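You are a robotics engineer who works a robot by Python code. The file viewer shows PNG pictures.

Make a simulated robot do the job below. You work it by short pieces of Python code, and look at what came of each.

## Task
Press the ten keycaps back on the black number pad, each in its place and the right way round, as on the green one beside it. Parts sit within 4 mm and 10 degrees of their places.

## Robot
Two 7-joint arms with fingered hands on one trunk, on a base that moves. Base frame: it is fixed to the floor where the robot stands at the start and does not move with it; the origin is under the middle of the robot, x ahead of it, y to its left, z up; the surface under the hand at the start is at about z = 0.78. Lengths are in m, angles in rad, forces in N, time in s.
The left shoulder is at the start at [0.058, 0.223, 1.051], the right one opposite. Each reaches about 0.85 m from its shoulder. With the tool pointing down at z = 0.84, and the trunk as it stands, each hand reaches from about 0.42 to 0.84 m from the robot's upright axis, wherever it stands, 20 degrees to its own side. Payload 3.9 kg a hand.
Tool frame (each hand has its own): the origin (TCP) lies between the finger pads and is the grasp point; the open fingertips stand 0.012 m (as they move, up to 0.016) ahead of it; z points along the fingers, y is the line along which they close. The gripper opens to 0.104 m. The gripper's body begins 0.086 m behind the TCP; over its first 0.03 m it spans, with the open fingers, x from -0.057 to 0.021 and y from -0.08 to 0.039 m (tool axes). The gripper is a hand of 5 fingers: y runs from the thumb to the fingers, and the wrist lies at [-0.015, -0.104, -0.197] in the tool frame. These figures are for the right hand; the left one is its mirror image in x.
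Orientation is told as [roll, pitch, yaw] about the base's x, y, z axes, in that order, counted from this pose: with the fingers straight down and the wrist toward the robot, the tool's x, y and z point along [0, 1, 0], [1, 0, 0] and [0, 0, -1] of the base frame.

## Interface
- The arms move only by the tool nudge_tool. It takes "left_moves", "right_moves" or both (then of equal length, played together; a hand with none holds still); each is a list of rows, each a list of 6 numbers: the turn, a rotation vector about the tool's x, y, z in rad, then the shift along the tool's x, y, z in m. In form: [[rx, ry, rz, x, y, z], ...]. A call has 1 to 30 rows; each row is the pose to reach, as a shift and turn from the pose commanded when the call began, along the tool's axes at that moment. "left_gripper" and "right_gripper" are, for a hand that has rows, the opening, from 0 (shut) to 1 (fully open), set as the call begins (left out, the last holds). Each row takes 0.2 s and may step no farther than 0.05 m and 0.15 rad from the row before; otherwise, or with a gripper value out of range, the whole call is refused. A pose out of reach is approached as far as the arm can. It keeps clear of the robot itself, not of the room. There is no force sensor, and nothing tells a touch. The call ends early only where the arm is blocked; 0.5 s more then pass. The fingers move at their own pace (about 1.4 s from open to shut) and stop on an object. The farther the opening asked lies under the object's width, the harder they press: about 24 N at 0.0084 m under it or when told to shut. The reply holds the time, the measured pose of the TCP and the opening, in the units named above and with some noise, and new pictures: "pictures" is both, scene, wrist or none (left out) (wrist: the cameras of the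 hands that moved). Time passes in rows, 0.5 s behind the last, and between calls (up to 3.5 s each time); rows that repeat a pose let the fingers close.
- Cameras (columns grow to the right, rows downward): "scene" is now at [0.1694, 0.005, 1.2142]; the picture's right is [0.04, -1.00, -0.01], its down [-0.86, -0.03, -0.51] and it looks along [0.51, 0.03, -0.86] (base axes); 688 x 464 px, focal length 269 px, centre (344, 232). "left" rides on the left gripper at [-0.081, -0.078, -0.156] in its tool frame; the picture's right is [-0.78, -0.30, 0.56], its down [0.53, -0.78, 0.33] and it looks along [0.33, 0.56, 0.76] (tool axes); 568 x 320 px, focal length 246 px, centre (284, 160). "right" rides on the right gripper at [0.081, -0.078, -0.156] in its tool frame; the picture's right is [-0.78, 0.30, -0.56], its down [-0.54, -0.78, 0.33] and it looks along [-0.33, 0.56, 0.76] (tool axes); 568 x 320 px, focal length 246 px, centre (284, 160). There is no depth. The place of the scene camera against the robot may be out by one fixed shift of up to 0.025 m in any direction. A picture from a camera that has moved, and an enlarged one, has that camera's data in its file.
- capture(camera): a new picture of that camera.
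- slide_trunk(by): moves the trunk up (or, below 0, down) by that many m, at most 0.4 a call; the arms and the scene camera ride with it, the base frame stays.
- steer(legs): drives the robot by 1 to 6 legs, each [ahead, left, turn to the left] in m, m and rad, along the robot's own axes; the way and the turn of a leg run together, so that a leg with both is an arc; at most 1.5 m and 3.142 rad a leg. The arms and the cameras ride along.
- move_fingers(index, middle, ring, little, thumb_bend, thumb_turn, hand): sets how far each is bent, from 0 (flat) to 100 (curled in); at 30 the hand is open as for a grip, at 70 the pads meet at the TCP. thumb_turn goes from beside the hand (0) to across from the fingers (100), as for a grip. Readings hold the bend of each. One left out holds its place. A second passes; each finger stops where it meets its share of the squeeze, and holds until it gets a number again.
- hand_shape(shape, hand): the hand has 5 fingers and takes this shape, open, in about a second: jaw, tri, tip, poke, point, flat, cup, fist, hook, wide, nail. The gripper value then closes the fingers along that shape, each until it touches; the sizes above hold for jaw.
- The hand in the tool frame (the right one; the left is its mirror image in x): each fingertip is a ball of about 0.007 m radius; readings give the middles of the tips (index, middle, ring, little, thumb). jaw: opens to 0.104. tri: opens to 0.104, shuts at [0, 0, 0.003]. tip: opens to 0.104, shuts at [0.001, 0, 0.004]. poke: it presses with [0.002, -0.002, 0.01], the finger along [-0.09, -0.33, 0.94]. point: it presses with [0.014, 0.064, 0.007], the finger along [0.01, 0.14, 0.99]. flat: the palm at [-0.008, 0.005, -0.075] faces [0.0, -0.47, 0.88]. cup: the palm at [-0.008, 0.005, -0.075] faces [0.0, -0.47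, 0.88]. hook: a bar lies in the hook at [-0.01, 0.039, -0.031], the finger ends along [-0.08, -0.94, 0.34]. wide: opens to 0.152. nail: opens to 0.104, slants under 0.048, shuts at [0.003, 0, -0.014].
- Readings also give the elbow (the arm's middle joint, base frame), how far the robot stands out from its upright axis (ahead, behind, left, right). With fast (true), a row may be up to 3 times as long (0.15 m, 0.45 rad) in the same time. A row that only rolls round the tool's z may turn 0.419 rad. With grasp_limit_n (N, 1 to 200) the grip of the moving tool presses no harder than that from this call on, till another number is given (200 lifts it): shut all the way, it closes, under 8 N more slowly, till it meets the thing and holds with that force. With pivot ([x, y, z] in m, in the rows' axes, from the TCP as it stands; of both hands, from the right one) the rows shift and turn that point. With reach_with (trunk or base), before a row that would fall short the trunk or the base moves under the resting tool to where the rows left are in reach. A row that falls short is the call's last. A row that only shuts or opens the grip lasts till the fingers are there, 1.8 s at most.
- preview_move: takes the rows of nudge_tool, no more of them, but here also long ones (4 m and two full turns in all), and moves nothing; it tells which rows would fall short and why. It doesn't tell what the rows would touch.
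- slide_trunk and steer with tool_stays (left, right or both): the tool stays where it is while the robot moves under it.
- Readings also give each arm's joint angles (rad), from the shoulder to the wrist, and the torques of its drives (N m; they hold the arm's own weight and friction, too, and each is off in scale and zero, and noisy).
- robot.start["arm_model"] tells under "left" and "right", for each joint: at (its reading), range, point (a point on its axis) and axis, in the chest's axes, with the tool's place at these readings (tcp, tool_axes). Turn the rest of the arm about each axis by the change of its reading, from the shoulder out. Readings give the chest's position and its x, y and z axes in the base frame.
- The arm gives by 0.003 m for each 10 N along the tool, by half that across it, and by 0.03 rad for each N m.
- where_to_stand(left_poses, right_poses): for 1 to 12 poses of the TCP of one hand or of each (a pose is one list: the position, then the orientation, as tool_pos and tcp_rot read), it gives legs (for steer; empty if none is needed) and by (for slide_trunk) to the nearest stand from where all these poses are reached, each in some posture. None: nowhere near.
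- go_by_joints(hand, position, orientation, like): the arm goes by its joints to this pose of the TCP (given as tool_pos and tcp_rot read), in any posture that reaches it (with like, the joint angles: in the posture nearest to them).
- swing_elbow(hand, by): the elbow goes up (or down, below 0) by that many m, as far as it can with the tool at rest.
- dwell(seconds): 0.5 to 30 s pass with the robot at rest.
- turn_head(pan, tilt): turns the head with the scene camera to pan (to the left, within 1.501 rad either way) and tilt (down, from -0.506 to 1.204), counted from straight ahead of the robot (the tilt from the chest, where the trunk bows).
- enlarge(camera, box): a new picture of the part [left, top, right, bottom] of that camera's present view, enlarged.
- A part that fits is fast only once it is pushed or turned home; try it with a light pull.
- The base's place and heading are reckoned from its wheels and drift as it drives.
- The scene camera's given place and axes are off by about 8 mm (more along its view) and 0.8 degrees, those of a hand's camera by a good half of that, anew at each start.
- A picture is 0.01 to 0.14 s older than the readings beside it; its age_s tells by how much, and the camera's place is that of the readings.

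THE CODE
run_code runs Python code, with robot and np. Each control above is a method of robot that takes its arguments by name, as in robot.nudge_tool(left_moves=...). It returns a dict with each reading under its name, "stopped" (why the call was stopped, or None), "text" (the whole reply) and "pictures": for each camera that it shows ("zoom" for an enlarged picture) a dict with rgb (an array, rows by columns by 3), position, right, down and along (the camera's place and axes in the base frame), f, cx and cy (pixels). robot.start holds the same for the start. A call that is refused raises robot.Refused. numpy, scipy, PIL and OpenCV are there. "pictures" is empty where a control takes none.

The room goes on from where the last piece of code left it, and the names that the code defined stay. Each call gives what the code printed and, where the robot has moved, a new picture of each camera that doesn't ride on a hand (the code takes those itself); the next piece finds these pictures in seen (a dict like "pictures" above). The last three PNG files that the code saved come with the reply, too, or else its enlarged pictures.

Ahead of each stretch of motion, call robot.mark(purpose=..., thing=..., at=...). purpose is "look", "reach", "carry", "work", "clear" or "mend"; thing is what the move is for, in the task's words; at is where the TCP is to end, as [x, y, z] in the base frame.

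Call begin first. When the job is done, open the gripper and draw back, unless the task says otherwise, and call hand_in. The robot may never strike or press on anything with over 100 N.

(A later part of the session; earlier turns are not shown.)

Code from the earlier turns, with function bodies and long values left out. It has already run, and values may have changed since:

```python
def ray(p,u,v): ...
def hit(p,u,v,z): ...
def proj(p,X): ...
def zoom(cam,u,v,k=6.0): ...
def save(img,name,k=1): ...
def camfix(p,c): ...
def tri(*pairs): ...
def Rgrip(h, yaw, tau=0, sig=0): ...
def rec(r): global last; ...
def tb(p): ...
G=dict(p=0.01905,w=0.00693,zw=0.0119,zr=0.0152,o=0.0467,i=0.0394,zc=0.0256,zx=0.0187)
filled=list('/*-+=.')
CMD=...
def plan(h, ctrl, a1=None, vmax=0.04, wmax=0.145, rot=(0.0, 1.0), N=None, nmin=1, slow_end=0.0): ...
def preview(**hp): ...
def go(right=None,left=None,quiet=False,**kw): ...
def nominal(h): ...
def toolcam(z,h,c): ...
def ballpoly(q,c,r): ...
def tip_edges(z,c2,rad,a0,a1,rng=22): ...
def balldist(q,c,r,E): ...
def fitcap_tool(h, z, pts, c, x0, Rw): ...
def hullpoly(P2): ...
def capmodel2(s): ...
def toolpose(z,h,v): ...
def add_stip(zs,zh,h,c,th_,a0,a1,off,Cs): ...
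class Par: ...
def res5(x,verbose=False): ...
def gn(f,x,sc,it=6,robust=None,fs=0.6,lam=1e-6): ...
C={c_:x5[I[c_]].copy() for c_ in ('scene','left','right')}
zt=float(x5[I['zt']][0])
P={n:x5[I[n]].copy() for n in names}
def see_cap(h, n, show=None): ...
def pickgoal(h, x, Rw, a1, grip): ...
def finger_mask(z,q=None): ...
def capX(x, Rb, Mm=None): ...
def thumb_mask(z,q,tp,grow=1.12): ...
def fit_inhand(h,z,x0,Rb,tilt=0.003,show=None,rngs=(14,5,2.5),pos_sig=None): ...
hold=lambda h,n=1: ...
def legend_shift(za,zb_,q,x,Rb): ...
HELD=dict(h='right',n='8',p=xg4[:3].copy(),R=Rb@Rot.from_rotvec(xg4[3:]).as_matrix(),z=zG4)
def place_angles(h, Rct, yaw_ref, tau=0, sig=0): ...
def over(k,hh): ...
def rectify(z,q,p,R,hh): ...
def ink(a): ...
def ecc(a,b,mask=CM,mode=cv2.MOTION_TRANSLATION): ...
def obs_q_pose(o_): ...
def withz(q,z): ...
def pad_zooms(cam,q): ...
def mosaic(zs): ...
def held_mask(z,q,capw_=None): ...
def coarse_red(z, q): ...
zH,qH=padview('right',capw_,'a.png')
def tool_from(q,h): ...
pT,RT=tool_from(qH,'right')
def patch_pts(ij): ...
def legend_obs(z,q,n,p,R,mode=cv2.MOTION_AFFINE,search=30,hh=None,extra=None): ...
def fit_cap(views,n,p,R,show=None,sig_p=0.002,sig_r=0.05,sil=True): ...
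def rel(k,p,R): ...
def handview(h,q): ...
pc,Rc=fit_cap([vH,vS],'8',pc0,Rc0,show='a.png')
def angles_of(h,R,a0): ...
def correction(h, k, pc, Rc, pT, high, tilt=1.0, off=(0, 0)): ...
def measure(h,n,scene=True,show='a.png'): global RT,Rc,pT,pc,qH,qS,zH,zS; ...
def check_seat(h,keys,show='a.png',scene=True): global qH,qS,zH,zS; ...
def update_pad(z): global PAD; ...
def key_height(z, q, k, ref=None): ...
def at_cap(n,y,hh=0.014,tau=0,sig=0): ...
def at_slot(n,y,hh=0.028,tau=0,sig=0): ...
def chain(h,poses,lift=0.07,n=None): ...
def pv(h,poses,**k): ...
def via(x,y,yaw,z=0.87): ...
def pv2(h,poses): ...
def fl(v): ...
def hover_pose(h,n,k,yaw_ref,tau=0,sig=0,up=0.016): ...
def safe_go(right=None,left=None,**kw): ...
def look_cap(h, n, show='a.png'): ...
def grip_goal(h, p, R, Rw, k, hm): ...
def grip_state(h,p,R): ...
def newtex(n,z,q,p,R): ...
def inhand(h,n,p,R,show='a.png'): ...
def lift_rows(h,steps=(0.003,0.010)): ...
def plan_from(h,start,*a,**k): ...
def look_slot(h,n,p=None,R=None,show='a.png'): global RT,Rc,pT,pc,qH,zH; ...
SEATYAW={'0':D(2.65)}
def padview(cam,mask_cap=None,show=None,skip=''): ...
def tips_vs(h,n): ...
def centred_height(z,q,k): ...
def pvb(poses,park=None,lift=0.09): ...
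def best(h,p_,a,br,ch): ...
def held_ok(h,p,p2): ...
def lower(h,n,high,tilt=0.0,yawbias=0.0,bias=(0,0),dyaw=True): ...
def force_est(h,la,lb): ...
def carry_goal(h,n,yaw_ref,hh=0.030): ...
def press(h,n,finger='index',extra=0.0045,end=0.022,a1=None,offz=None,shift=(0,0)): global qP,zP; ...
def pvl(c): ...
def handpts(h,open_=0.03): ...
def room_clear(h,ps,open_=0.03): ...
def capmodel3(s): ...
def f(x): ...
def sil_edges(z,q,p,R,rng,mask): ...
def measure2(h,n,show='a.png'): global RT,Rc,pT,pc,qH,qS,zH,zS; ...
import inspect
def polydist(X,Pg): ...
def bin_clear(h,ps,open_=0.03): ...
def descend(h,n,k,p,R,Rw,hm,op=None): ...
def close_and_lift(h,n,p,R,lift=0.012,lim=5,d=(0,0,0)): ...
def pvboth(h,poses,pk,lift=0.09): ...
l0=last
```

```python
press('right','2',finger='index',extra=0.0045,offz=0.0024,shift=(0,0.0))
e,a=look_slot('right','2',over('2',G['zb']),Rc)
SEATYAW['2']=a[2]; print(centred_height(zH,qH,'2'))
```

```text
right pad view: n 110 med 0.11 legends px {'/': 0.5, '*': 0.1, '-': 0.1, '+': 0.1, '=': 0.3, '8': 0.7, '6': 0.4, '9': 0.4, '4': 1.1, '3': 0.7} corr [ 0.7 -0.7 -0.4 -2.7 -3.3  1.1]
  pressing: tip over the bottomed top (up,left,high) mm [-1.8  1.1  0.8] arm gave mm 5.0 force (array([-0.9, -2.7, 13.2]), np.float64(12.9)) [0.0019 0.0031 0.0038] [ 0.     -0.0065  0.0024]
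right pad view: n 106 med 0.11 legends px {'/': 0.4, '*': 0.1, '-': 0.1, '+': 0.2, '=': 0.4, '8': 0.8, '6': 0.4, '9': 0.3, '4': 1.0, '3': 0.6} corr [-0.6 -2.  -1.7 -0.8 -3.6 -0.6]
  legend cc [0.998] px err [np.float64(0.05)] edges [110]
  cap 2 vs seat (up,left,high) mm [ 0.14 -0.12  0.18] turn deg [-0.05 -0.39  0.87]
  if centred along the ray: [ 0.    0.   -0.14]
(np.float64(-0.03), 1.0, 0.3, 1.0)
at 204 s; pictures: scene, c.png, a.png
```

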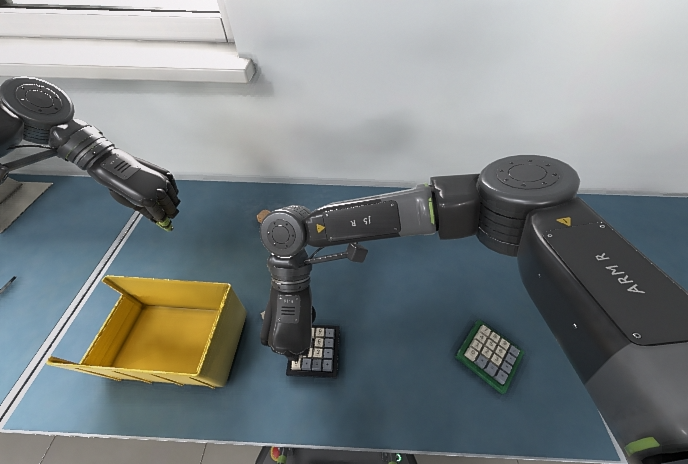

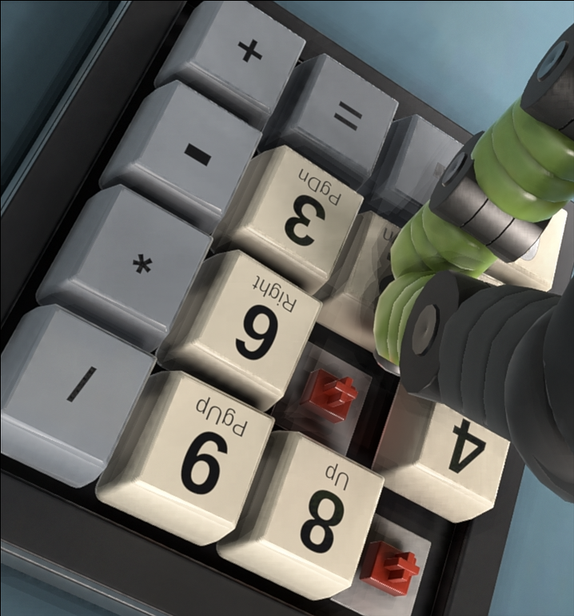

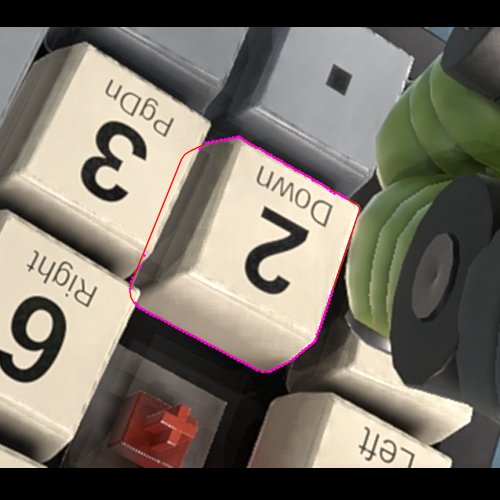

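```python
filled.append('2')
hp_,ha=hover_pose('right','7',2,-1,tau=0,sig=3); p0=CMD['right']['p'].copy(); print(hp_,np.degrees(ha))
ps=plan('right',[p0+[0.03,-0.03,.045],np.array([0.53,0.09,0.875]),hp_+[0,0,.06],hp_],ha,rot=(.02,.94))
bc=bin_clear('right',ps); print(len(ps),bc,room_clear('right',ps))
assert bc.min()>0.035
robot.mark(purpose='reach',thing='keycap 7',at=fl(hp_-[0,0,0.016]))
r=safe_go(right=ps,right_gripper=0.28)
p,R,Rw,z,q=look_cap('right','7'); newtex('7',z,q,p,R); e=grip_state('right',p,R)
print('cap world',np.array(last['right_tool_pos'])+Rw@p,np.degrees(np.arctan2(*(Rw@R[:,0])[[1,0]])))
zs=zoom('scene',314,351); save(zs['rgb'],'b.png',1)
```

```text
[0.5972 0.0925 0.8093] [-0.9761  0.      3.    ]
25 [0.083 0.079 0.076 0.075 0.076 0.079 0.084 0.09  0.097 0.106 0.115 0.118 0.123 0.132 0.139 0.138 0.138 0.143 0.15  0.147 0.142 0.141 0.144 0.149 0.147] (np.float64(0.204), np.float64(0.204))
right t 208.9 rows 25 cmd [0.5972 0.0925 0.8093] [-1.  0.  3.] err mm [-3.7 -1.7 -0. ] mrad [-1.  8. -4.] gap 0.0288 tips [-0.0002, 0.0218, 0.0045] [-0.0003, -0.0234, 0.0031] 
   q [1.63, 0.297, -2.145, 1.724, -2.478, 0.981, -1.368] chest [0.0843, 0.1959, 1.1726]
in tool mm [ 1.72 -1.09 30.73] turn deg (cap axes) [ 0.01  0.01 -0.14] n 181 med 0.1
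  expected [ 2.4 -1.4 28.9] legend cc 0.991
  pads middle in cap axes mm [ 0.1   1.3  27.11]
cap world [0.5938 0.0925 0.7785] 178.8792199587132
at 209 s; pictures: scene, a.png, b.png
```

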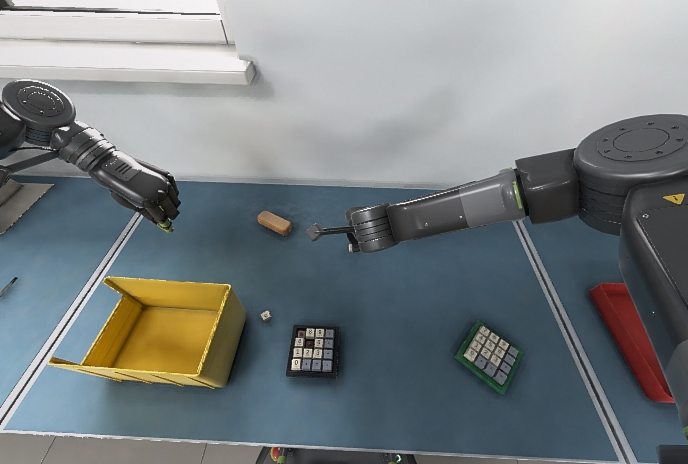

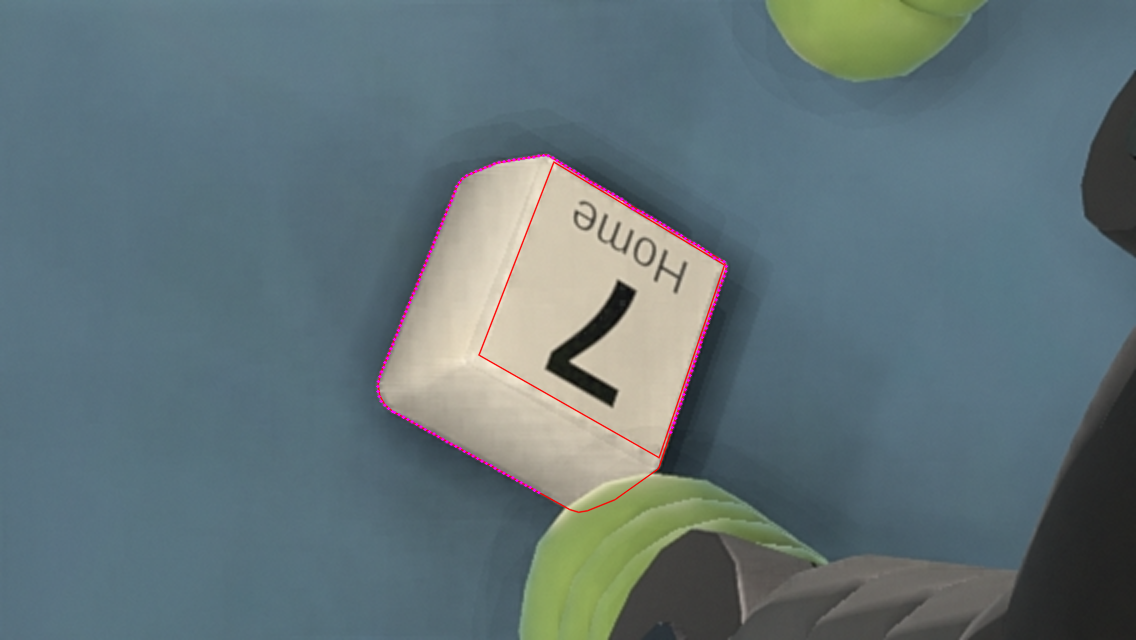

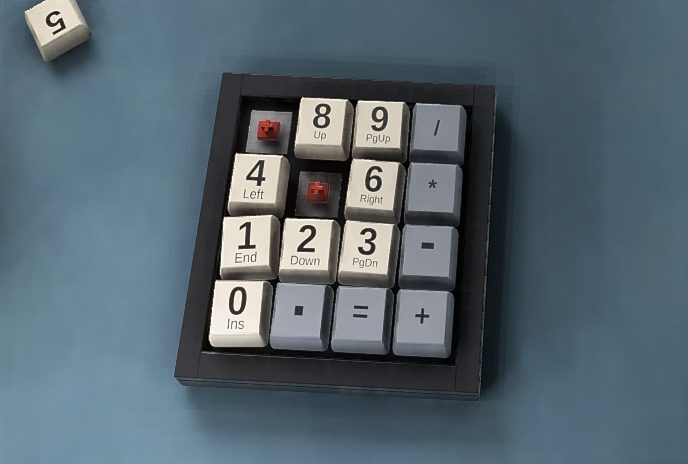

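```python
update_pad(zs)
l0=last
p,R,Rw,e=descend('right','7',2,p,R,Rw,0.0099,op=0.21); print(force_est('right',l0,last))
```

```text
pad moved mm [0.   0.07] deg 0.04 med 0.13
right t 210.2 rows 4 cmd [0.5974 0.0938 0.7921] [-0.9  0.   3. ] err mm [-4.4 -2.3  1.6] mrad [ 1.  8. -6.] gap 0.0197 tips [0.0008, 0.0177, 0.0036] [-0.0004, -0.019, 0.0032] 
   q [1.59, 0.284, -2.152, 1.693, -2.515, 0.972, -1.351] chest [0.0842, 0.196, 1.1726]
in tool mm [ 0.09 -0.03 13.44] turn deg (cap axes) [-0.01  0.02 -0.04] n 157 med 0.13
  expected [ 1.7 -0.2 13.3] legend cc 0.999
  pads middle in cap axes mm [ 0.4  -0.31  9.79]
(array([ 1.3,  0.9, -0.8]), np.float64(0.5))
at 210 s; pictures: scene, a.png
```

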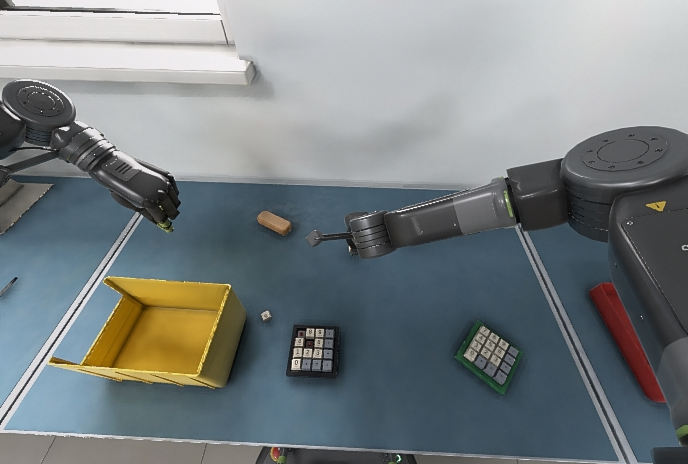

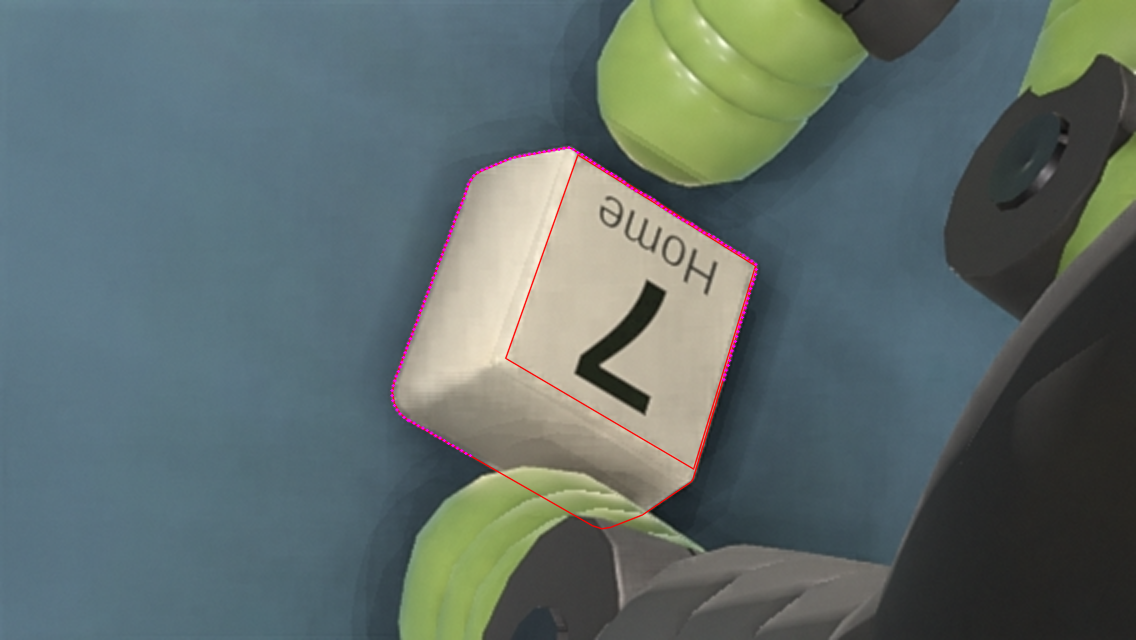

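```python
p2,R2=close_and_lift('right','7',p,R); print(held_ok('right',p,p2),HELD['n'],HELD['p'])
```

```text
closed: gap 0.0075 [0.0007, 0.0116, 0.0053] [0.0002, -0.0151, 0.0027] [65.0, 97.0, 99.0, 100.0, 66.0, 100.0]
  legend cc [0.975] px err [np.float64(0.42)] edges [81]
  in tool [ 0.32 -1.18 13.76] turned deg [ 0.  -0.4  1.6] lean [0.4 0. ]
  pads middle in cap axes mm [-0.67 -0.05 10.16]
lifted: gap 0.0071 [0.0007, 0.0116, 0.0053] [0.0004, -0.0132, 0.0025] [64.0, 99.0, 100.0, 100.0, 66.0, 100.0]
  legend cc [0.981] px err [np.float64(0.39)] edges [75]
  in tool [ 0.45 -1.35 13.74] turned deg [ 0.1 -0.4 -0.2] lean [0.7 0.1]
  pads middle in cap axes mm [-0.77  0.11 10.15]
True 7 [ 0.0004 -0.0014  0.0137]
at 213 s; pictures: scene, b.png, c.png
```

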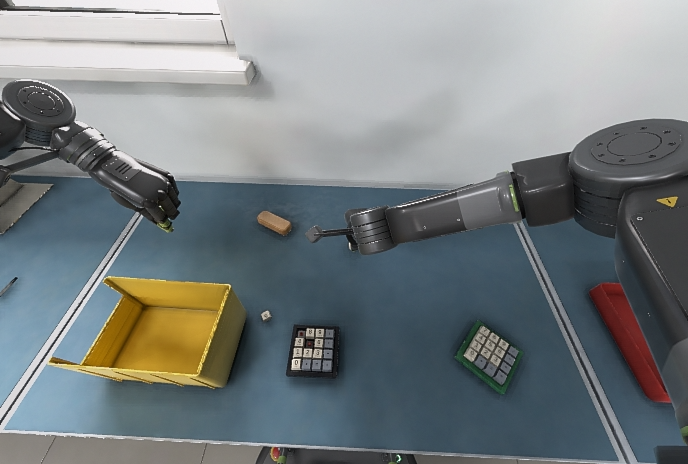

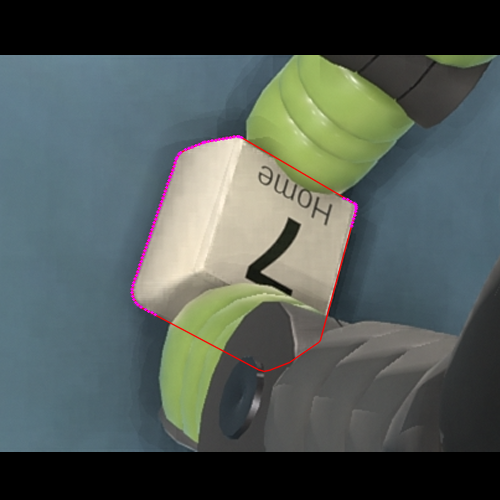

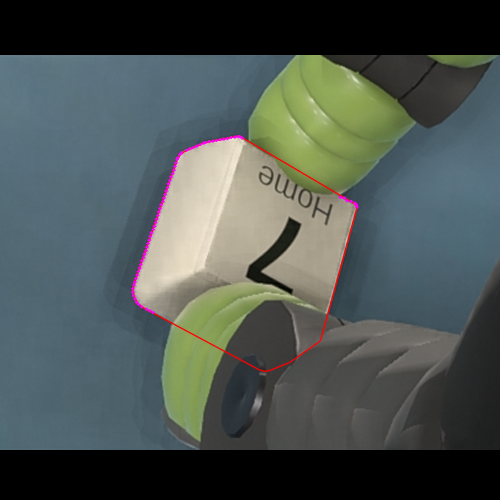

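```python
tg,aP=carry_goal('right','7',-189.5,hh=0.030); p0=CMD['right']['p'].copy(); print(tg,np.degrees(aP))
ps=plan('right',[p0+[0,0,.055],np.array([0.50,0.11,0.865]),tg+[0.01,-0.01,.05],tg],aP,rot=(.02,.93),vmax=.036)
bc=bin_clear('right',ps); print(len(ps),bc,room_clear('right',ps)); print(np.array([p for p,a in ps]).round(3)[[0,3,6,9,12,15,-5,-4,-3,-2,-1]])
assert bc.min()>0.035
robot.mark(purpose='carry',thing='keycap 7',at=fl(tg-[0,0,0.009]))
r=safe_go(right=ps)
e,a=measure2('right','7'); tips_vs('right','7')
```

```text
[0.3921 0.2279 0.8224] [-190.8682    0.        3.    ]
25 [0.144 0.138 0.136 0.138 0.144 0.137 0.13  0.127 0.128 0.125 0.114 0.107 0.104 0.1   0.091 0.083 0.077 0.072 0.07  0.07  0.071 0.075 0.078 0.071 0.067] (np.float64(0.206), np.float64(0.204))
[[0.597 0.094 0.81 ]
 [0.587 0.097 0.83 ]
 [0.564 0.105 0.845]
 [0.534 0.119 0.854]
 [0.499 0.139 0.859]
 [0.464 0.164 0.859]
 [0.414 0.206 0.849]
 [0.407 0.213 0.844]
 [0.401 0.219 0.839]
 [0.396 0.224 0.832]
 [0.392 0.228 0.822]]
right t 218.2 rows 25 cmd [0.3921 0.2279 0.8224] [-190.9    0.     3. ] err mm [-3.   0.1  1.9] mrad [-1.  6. -3.] gap 0.0084 tips [0.0007, 0.0116, 0.0053] [0.0004, -0.0132, 0.0025] 
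   q [1.279, -0.002, -1.644, 1.391, -1.19, 1.548, 1.4] chest [0.0851, 0.1982, 1.1705]
right pad view: n 74 med 0.43 legends px {'/': 0.5, '*': 0.2, '-': 0.1, '+': 0.2, '=': 0.5, '8': 0.7, '0': 0.3, '1': 0.4, '6': 0.4, '9': 0.3, '3': 0.7, '2': 0.2} corr [-0.5 -0.1 -1.2 -0.4 -3.8 -2.1]
scene pad view: n 26 med 0.37 legends px {'/': 0.1, '*': 0.1, '-': 0.2, '+': 0.3, '=': 0.4, '8': 0.2, '0': 0.3, '1': 0.0, '6': 0.3, '9': 0.2, '3': 0.3, '2': 0.0} corr [-0.   0.1  0.1 -0.1 -0.3 -0.4]
  legend cc [0.985, None] px err [np.float64(0.36), None] edges [79, 23]
  cap 7 vs seat (up,left,high) mm [-0.81  0.07 14.1 ] turn deg [-0.62 -1.08 -1.46]
  in tool [ 0.59 -1.07 14.39] tool-cmd mm [-3.61 -0.77  2.68]
  ball bottoms over the table mm: index 33.2 thumb 33.3 (key tops 26.6); tips x 0.0007 0.0004
at 218 s; pictures: scene, a.png
```

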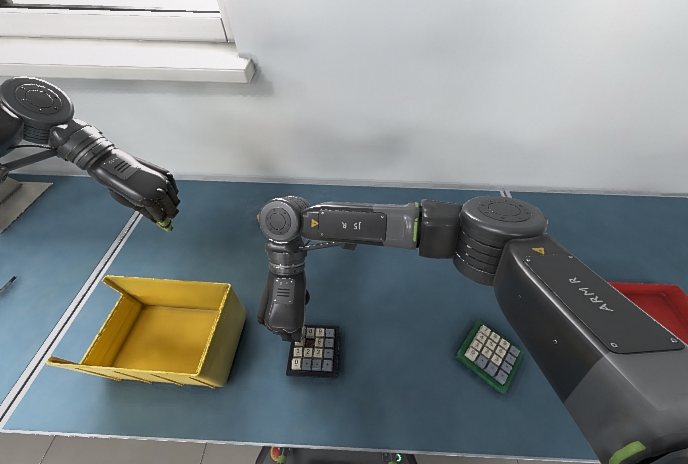

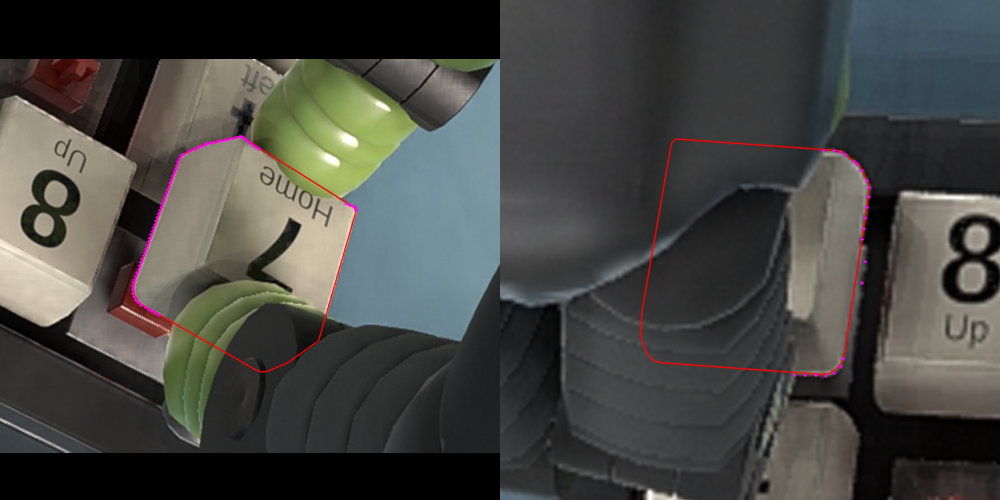

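```python
l0=last
r=lower('right','7',0.0050,dyaw=False,bias=(-0.0003,0))
e,a=measure2('right','7'); tips_vs('right','7'); print(force_est('right',l0,last))
```

```text
step mm [ 0.5 -0.2 -9.1] deg [0. 0. 0.]
right pad view: n 53 med 0.54 legends px {'/': 0.6, '*': 0.2, '-': 0.1, '+': 0.2, '=': 0.5, '8': 0.6, '0': 0.5, '6': 0.4, '9': 0.3, '3': 0.7, '2': 0.3} corr [ 0.4 -0.7 -1.8 -1.5 -3.8 -0.6]
scene pad view: n 19 med 0.27 legends px {'/': 0.1, '*': 0.0, '-': 0.2, '+': 0.4, '=': 0.4, '8': 0.2, '0': 0.3, '1': 0.0, '6': 0.3, '9': 0.2, '3': 0.3, '2': 0.1} corr [ 0.1  0.1  0.1 -0.1 -0.3 -0.4]
  legend cc [0.981, None] px err [np.float64(0.16), None] edges [42, 30]
  cap 7 vs seat (up,left,high) mm [-0.02 -0.49  5.61] turn deg [-0.45 -0.89 -1.25]
  in tool [ 0.57 -0.97 14.41] tool-cmd mm [-3.28 -1.36  3.3 ]
  ball bottoms over the table mm: index 24.8 thumb 24.8 (key tops 26.6); tips x 0.0007 0.0004
(array([-0.8,  0.1,  2.4]), np.float64(2.9))
at 219 s; pictures: scene, a.png
```

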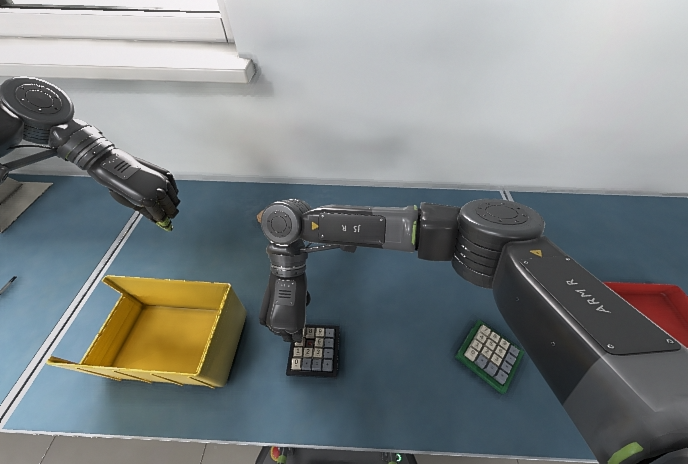

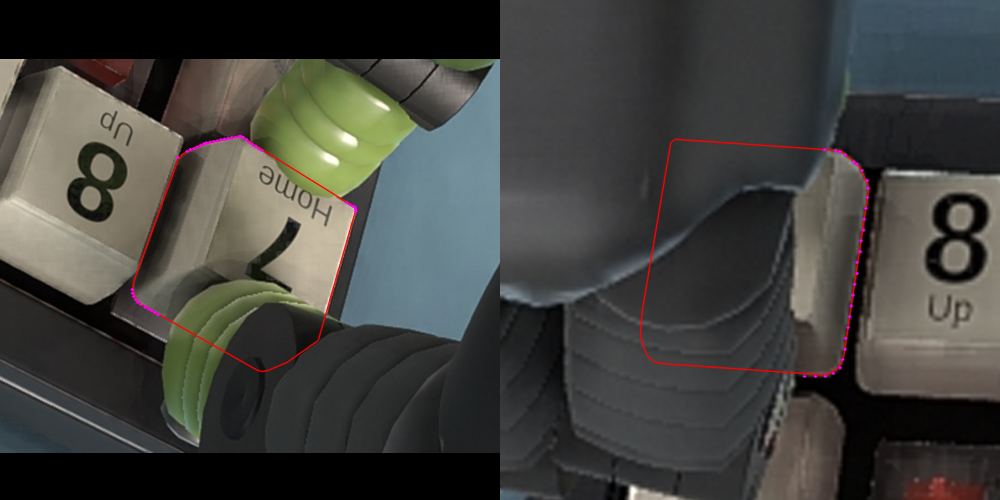

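```python
r=go(right=hold('right',1),right_gripper=0.18)
e,a=look_slot('right','7',over('7',G['zb']+0.0015),Rc); tips_vs('right','7')
print((pT-CMD['right']['p'])*1000)
```

```text
right t 220.7 rows 1 cmd [0.3925 0.2277 0.8133] [-190.9    0.     3. ] err mm [-3.4 -0.5  0.5] mrad [ 0.  6. -2.] gap 0.0192 tips [-0.0003, 0.0191, 0.0043] [0.0002, -0.0178, 0.0024] 
   q [1.267, -0.005, -1.655, 1.37, -1.201, 1.543, 1.379] chest [0.0851, 0.198, 1.1705]
right pad view: n 43 med 0.33 legends px {'/': 0.7, '*': 0.2, '-': 0.0, '+': 0.2, '=': 0.5, '8': 0.3, '0': 0.5, '6': 0.4, '9': 0.5, '3': 0.7, '2': 0.4} corr [ 0.5 -0.6 -1.9 -1.8 -4.  -0.1]
  legend cc [0.997] px err [np.float64(0.08)] edges [77]
  cap 7 vs seat (up,left,high) mm [ 0.73 -0.48  2.09] turn deg [-0.35 -0.63 -4.05]
  if centred along the ray: [0.12 0.12 0.84]
  ball bottoms over the table mm: index 25.6 thumb 24.1 (key tops 26.6); tips x -0.0003 0.0002
[-2.6611 -1.5243  2.7892]
at 221 s; pictures: scene, a.png
```

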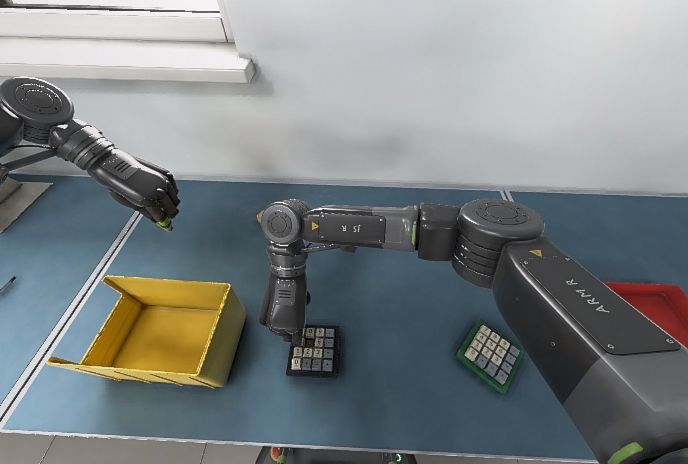

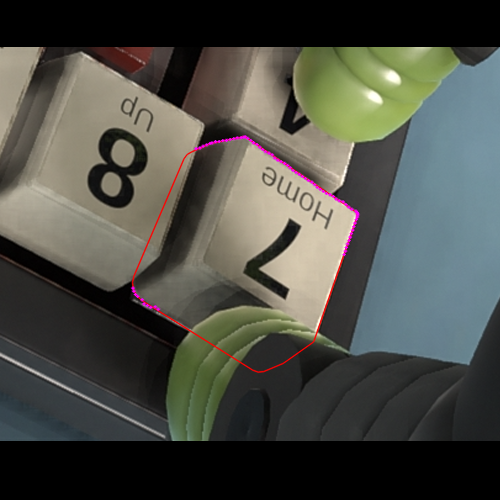

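```python
press('right','7',finger='index',extra=0.0045,offz=0.0024,shift=(0.001,-0.0005))
e,a=look_slot('right','7',over('7',G['zb']),Rc)
SEATYAW['7']=a[2]; print(centred_height(zH,qH,'7'))
```

```text
right pad view: n 45 med 0.55 legends px {'/': 0.8, '*': 0.3, '-': 0.1, '+': 0.1, '=': 0.6, '8': 0.4, '0': 0.4, '1': 0.6, '6': 0.4, '9': 0.5, '3': 0.7, '2': 0.3} corr [ 0.6 -1.7 -0.9 -0.6 -4.8 -1.1]
  pressing: tip over the bottomed top (up,left,high) mm [-2.6  0.4  2. ] arm gave mm 5.6 force (array([-0.7, -4. , 12.6]), np.float64(11.4)) [0.0016 0.0056 0.0034] [ 0.0002 -0.0052  0.0034]
right pad view: n 63 med 0.67 legends px {'/': 0.5, '*': 0.3, '-': 0.2, '+': 0.2, '=': 0.5, '8': 0.7, '0': 0.1, '1': 0.3, '6': 0.3, '9': 0.2, '4': 0.7, '3': 0.7, '2': 0.1} corr [ 0.6 -0.2 -1.4 -1.6 -3.2 -0.8]
  legend cc [0.999] px err [np.float64(0.08)] edges [100]
  cap 7 vs seat (up,left,high) mm [ 0.36 -0.27  0.73] turn deg [ 0.01 -0.17 -3.56]
  if centred along the ray: [ 0.03  0.03 -0.02]
(np.float64(0.05), -3.5, 0.2, 1.0)
at 225 s; pictures: scene, c.png, a.png
```

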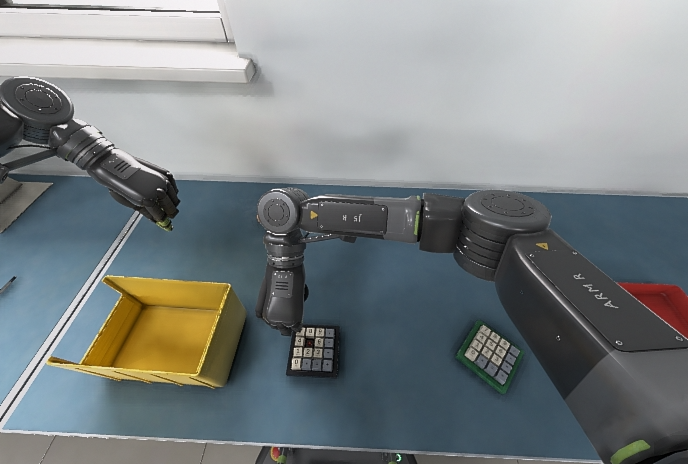

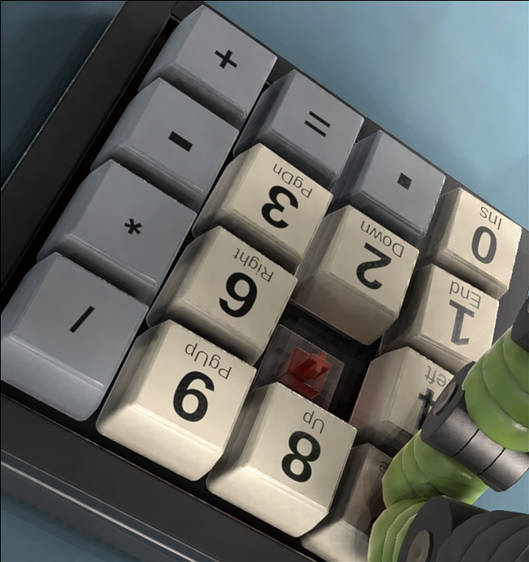

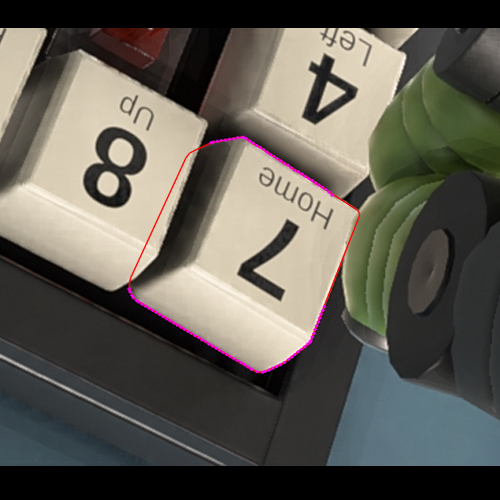

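```python
filled.append('7')
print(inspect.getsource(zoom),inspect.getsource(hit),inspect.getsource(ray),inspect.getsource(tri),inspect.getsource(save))
zs=robot.enlarge(camera='scene',box=[170,265,310,400])['pictures']['zoom']; save(zs['rgb'],'a.png',1.5)
zl_=robot.capture(camera='left')['pictures']['left']; save(zl_['rgb'],'b.png',2)
zr_=robot.capture(camera='right')['pictures']['right']; save(zr_['rgb'],'c.png',2); print(zs['rgb'].shape)
```

```text
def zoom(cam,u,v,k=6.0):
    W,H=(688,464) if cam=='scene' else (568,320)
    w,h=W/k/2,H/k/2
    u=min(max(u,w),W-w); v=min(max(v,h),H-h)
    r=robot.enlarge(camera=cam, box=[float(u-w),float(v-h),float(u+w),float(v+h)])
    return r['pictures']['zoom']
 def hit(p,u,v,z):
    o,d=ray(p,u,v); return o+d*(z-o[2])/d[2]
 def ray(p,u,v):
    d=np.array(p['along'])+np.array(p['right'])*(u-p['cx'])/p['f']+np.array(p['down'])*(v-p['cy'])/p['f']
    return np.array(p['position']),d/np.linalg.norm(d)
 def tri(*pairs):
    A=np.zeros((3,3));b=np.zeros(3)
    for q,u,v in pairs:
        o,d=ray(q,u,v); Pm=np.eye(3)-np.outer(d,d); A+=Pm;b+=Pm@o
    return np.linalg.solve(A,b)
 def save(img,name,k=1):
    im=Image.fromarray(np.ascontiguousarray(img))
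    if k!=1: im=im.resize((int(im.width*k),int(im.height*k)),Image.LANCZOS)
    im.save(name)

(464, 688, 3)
at 225 s; pictures: a.png, b.png, c.png
```

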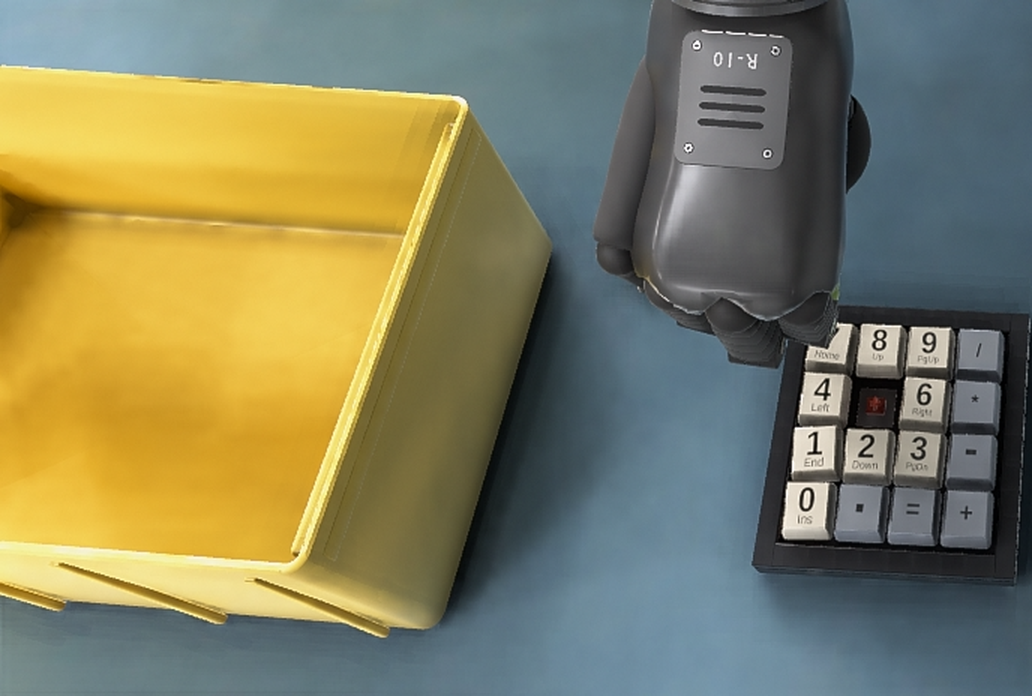

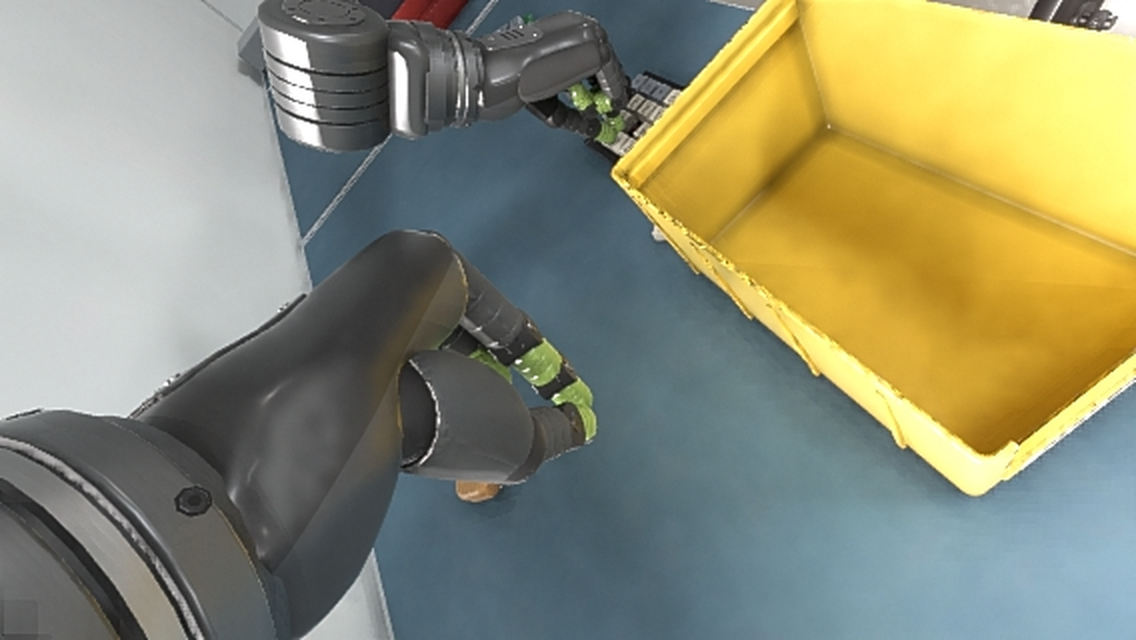

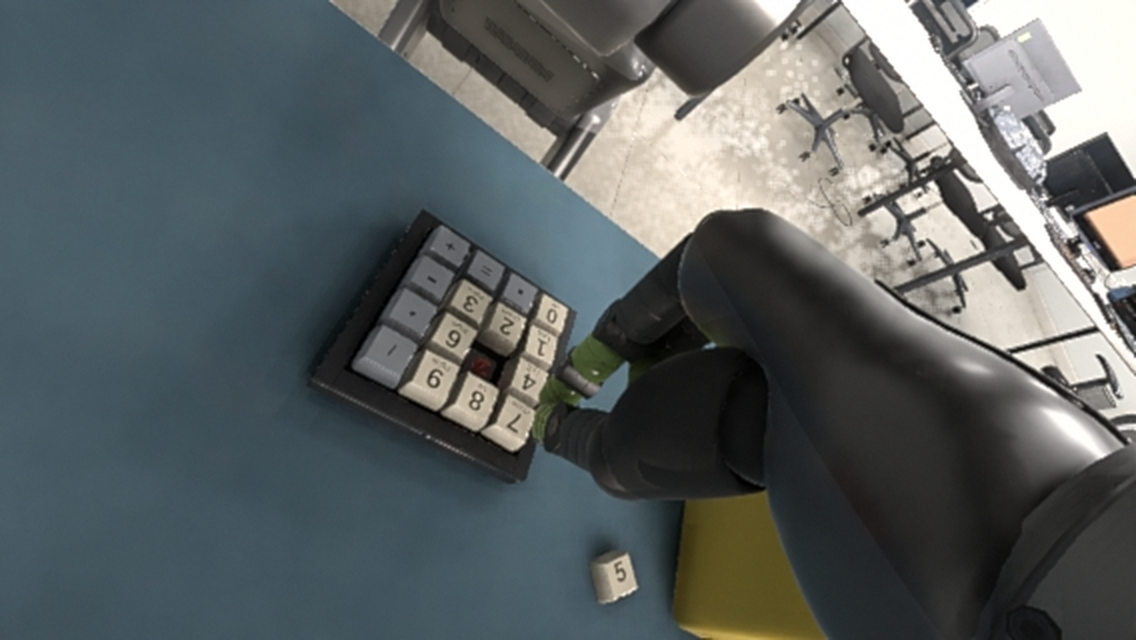

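```python
qs=camfix(zs,C['scene']); ql=camfix(zl_,C['left']); qr=camfix(zr_,C['right'])
c1=tri((qs,465/1.5,97/1.5),(ql,611/2,175/2)); print('rim corner',c1,proj(qs,c1)*1.5,proj(ql,c1)*2)
print('base corner',hit(qs,552/1.5,247/1.5,zt),hit(qr,674/2,620/2,zt))
print('base edge',hit(qs,443/1.5,615/1.5,zt),hit(qr,686/2,502/2,zt))
print('rim edge',hit(qs,305/1.5,560/1.5,c1[2]),hit(qs,467/1.5,107/1.5,c1[2]),hit(ql,765/2,3/2,c1[2]))
print('rim far side',hit(qs,0/1.5,67/1.5,c1[2]),hit(qs,455/1.5,95/1.5,c1[2]))
print('cap5',P['5'],hit(qr,620/2,573/2,zt+0.0104))
```

```text
rim corner [0.4573 0.3396 0.905 ] [466.0221  95.2307] [612.0103 174.5726]
base corner [0.4511 0.3432 0.7804] [0.4514 0.3454 0.7804]
base edge [0.318  0.3684 0.7804] [0.3931 0.3548 0.7804]
rim edge [0.3134 0.3651 0.905 ] [0.4527 0.3387 0.905 ] [0.3293 0.3601 0.905 ]
rim far side [0.4872 0.5038 0.905 ] [0.4578 0.3434 0.905 ]
cap5 [0.4384 0.3012 3.5936] [0.4366 0.3002 0.7908]
at 225 s; pictures: none, as the robot has not moved
```

```python
BIN=np.array([[0.459,0.3375],[0.310,0.3645],[0.355,0.612],[0.508,0.585]])
def handdense(h,open_=0.03):
    s=1 if h=='right' else -1; g=np.linspace
    B=[(x,y,z) for x in g(-0.058,0.024,9) for y in g(-0.08,0.041,13) for z in g(-0.086,-0.129,3)]
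    B+=[(x,y,z) for x in g(-0.056,-0.005,6) for y in g(-0.015,0.041,6) for z in g(-0.04,-0.08,4)]
    for t in g(0,1,8):
        for c0,c1,r_ in (((0.0005,open_/2+0.007,0.004),(0.008,0.038,-0.04),0.009),((0.008,0.038,-0.04),(0.013,0.03,-0.09),0.011),((0,-open_/2-0.008,0.003),(0.003,-0.045,-0.04),0.012),((0.003,-0.045,-0.04),(0.005,-0.05,-0.09),0.018)):
            c=np.array(c0)*(1-t)+np.array(c1)*t; B+=[c+r_*np.array([np.cos(u),np.sin(u),0]) for u in g(0,6.28,13)]
    B+=[(0.081+a,-0.078+b,-0.156+c) for a in (-.025,0,.025) for b in (-.025,0,.025) for c in (-.025,.025)]
    B+=[(-0.015+a,-0.104+b,-0.197+c) for a in (-.045,0,.045) for b in (-.045,0,.045) for c in (-.045,.045)]
    return np.array(B)*[s,1,1]
HD={h:handdense(h) for h in ('left','right')}
def bin_clear(h,ps):
    out=[]
    for p_,a_ in ps:
        X=HD[h]@Rgrip(h,*a_).T+p_; d=polydist(X[:,:2],BIN); dz=X[:,2]-0.906
        out.append(np.where((d>0)&(dz>0),np.hypot(d,dz),np.maximum(d,dz)).min())
    return np.round(out,3)
for t in (0,-8,-12,-15,-20): print(t,bin_clear('right',[at_cap('5',26,tau=t),at_cap('5',26,hh=.03,tau=t),at_cap('5',26,hh=.06,tau=t),at_slot('5',-189.5,tau=t)]))
hp_,ha=hover_pose('right','5',2,26,tau=-13,sig=0.5); p0=CMD['right']['p'].copy(); print(hp_,np.degrees(ha))
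for bx,by in ((0.47,0.22),(0.52,0.20),(0.58,0.18),(0.64,0.16)):
    ps=plan('right',[p0+[0.03,-0.02,.04],np.array([bx,by,0.87]),hp_+[0.015,-0.03,.055],hp_],ha,rot=(.0,.93),wmax=0.147)
    print(bx,by,bin_clear('right',ps)); pv2('right',ps)
```

```text
0 [0.002 0.002 0.003 0.082]
-8 [0.011 0.011 0.011 0.068]
-12 [0.014 0.014 0.014 0.059]
-15 [0.016 0.016 0.016 0.052]
-20 [0.017 0.017 0.017 0.04 ]
[0.4429 0.2998 0.8091] [ 25.8984 -13.       0.5   ]
0.47 0.22 [0.061 0.058 0.053 0.047 0.041 0.038 0.038 0.039 0.04  0.042 0.045 0.047 0.045 0.044 0.043 0.044 0.045 0.046 0.047 0.05  0.052 0.054 0.055 0.051 0.042 0.033
 0.024 0.018]
28 every row is in reach
0.52 0.2 [0.061 0.058 0.053 0.049 0.044 0.04  0.039 0.04  0.042 0.044 0.047 0.051 0.05  0.049 0.048 0.048 0.049 0.049 0.051 0.053 0.055 0.056 0.057 0.055 0.044 0.035
 0.024 0.018]
28 every row is in reach
0.58 0.18 [0.061 0.058 0.054 0.05  0.047 0.044 0.042 0.041 0.043 0.045 0.049 0.054 0.057 0.058 0.056 0.055 0.053 0.054 0.054 0.055 0.057 0.058 0.058 0.056 0.047 0.036
 0.025 0.018]
28 every row is in reach
0.64 0.16 [0.061 0.058 0.055 0.052 0.05  0.048 0.047 0.046 0.046 0.048 0.051 0.056 0.062 0.065 0.066 0.065 0.061 0.058 0.059 0.059 0.06  0.06  0.06  0.057 0.051 0.038
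 0.025 0.018]
28 every row is in reach
at 225 s; pictures: scene
```

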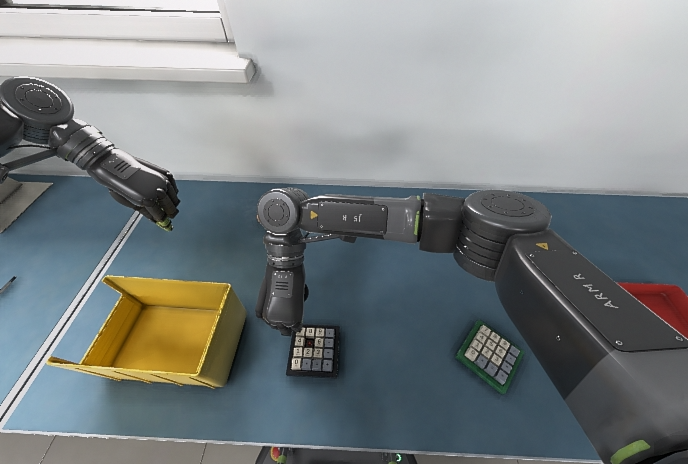

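```python
hp_,ha=hover_pose('right','5',2,26,tau=-14,sig=0.5)
ps=plan('right',[p0+[0.03,-0.03,.04],np.array([0.50,0.19,0.87]),hp_+[0.015,-0.03,.055],hp_],ha,rot=(.0,.93),wmax=0.147)
keep=dict(CMD['right']); CMD['right']=dict(p=hp_.copy(),a=ha.copy())
tg=over('5',0.036); back=plan('right',[hp_+[0.01,-0.025,.055],np.array([0.49,0.19,0.87]),tg+[0.02,-0.01,.04],tg],np.radians([-189.5,-14,0.5]),rot=(.07,.97),wmax=0.147)
CMD['right']=keep; print(len(back),bin_clear('right',back))
t=preview(right=ps[1::3]+[ps[-1]]+back[1::2]+[back[-1],at_slot('5',-189.5,hh=0.025,tau=-14)]); print(t[:300])
assert t.startswith('every row')
bc=bin_clear('right',ps); print(bc); assert bc.min()>0.012
robot.mark(purpose='reach',thing='keycap 5',at=fl(hp_-[0,0,0.016]))
r=safe_go(right=ps,right_gripper=0.26)
p,R,Rw,z,q=look_cap('right','5'); newtex('5',z,q,p,R); e=grip_state('right',p,R)
print('cap world',np.array(last['right_tool_pos'])+Rw@p,np.degrees(np.arctan2(*(Rw@R[:,0])[[1,0]])))
zr_=robot.capture(camera='right')['pictures']['right']; save(zr_['rgb'],'b.png',2)
zl_=robot.capture(camera='left')['pictures']['left']; save(zl_['rgb'],'c.png',2)
```

```text
28 [0.024 0.033 0.042 0.051 0.057 0.06  0.06  0.059 0.058 0.058 0.058 0.058 0.058 0.058 0.058 0.053 0.046 0.04  0.035 0.032 0.03  0.031 0.033 0.038 0.043 0.051
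 0.058 0.057]
every row is in reach
right fingertips at the last pose, as now bent (base frame): [[0.359, 0.208, 0.804], [0.372, 0.232, 0.86], [0.376, 0.248, 0.863], [0.38, 0.261, 0.865], [0.369, 0.208, 0.804]]
[0.062 0.059 0.056 0.051 0.046 0.043 0.042 0.043 0.045 0.048 0.052 0.057 0.057 0.056 0.055 0.055 0.056 0.056 0.056 0.058 0.059 0.06  0.059 0.055 0.045 0.035
 0.025 0.018]
right t 231.2 rows 28 cmd [0.4429 0.2997 0.8091] [ 25.9 -14.    0.5] err mm [-2.3 -0.8  2.2] mrad [-4.  7. -4.] gap 0.0275 tips [-0.0002, 0.021, 0.0036] [0.0003, -0.0216, 0.003] 
   q [1.36, 0.096, -1.908, 1.888, -2.602, 0.997, -1.506] chest [0.0847, 0.199, 1.171]
in tool mm [-5.84  0.14 30.81] turn deg (cap axes) [ 0.05 -0.02  0.38] n 128 med 0.12
  expected [-4.6 -1.  30.7] legend cc 0.995
  pads middle in cap axes mm [ 0.15  0.53 27.87]
cap world [0.44   0.3006 0.78  ] -153.7241304503739
at 231 s; pictures: scene, a.png, b.png, c.png
```

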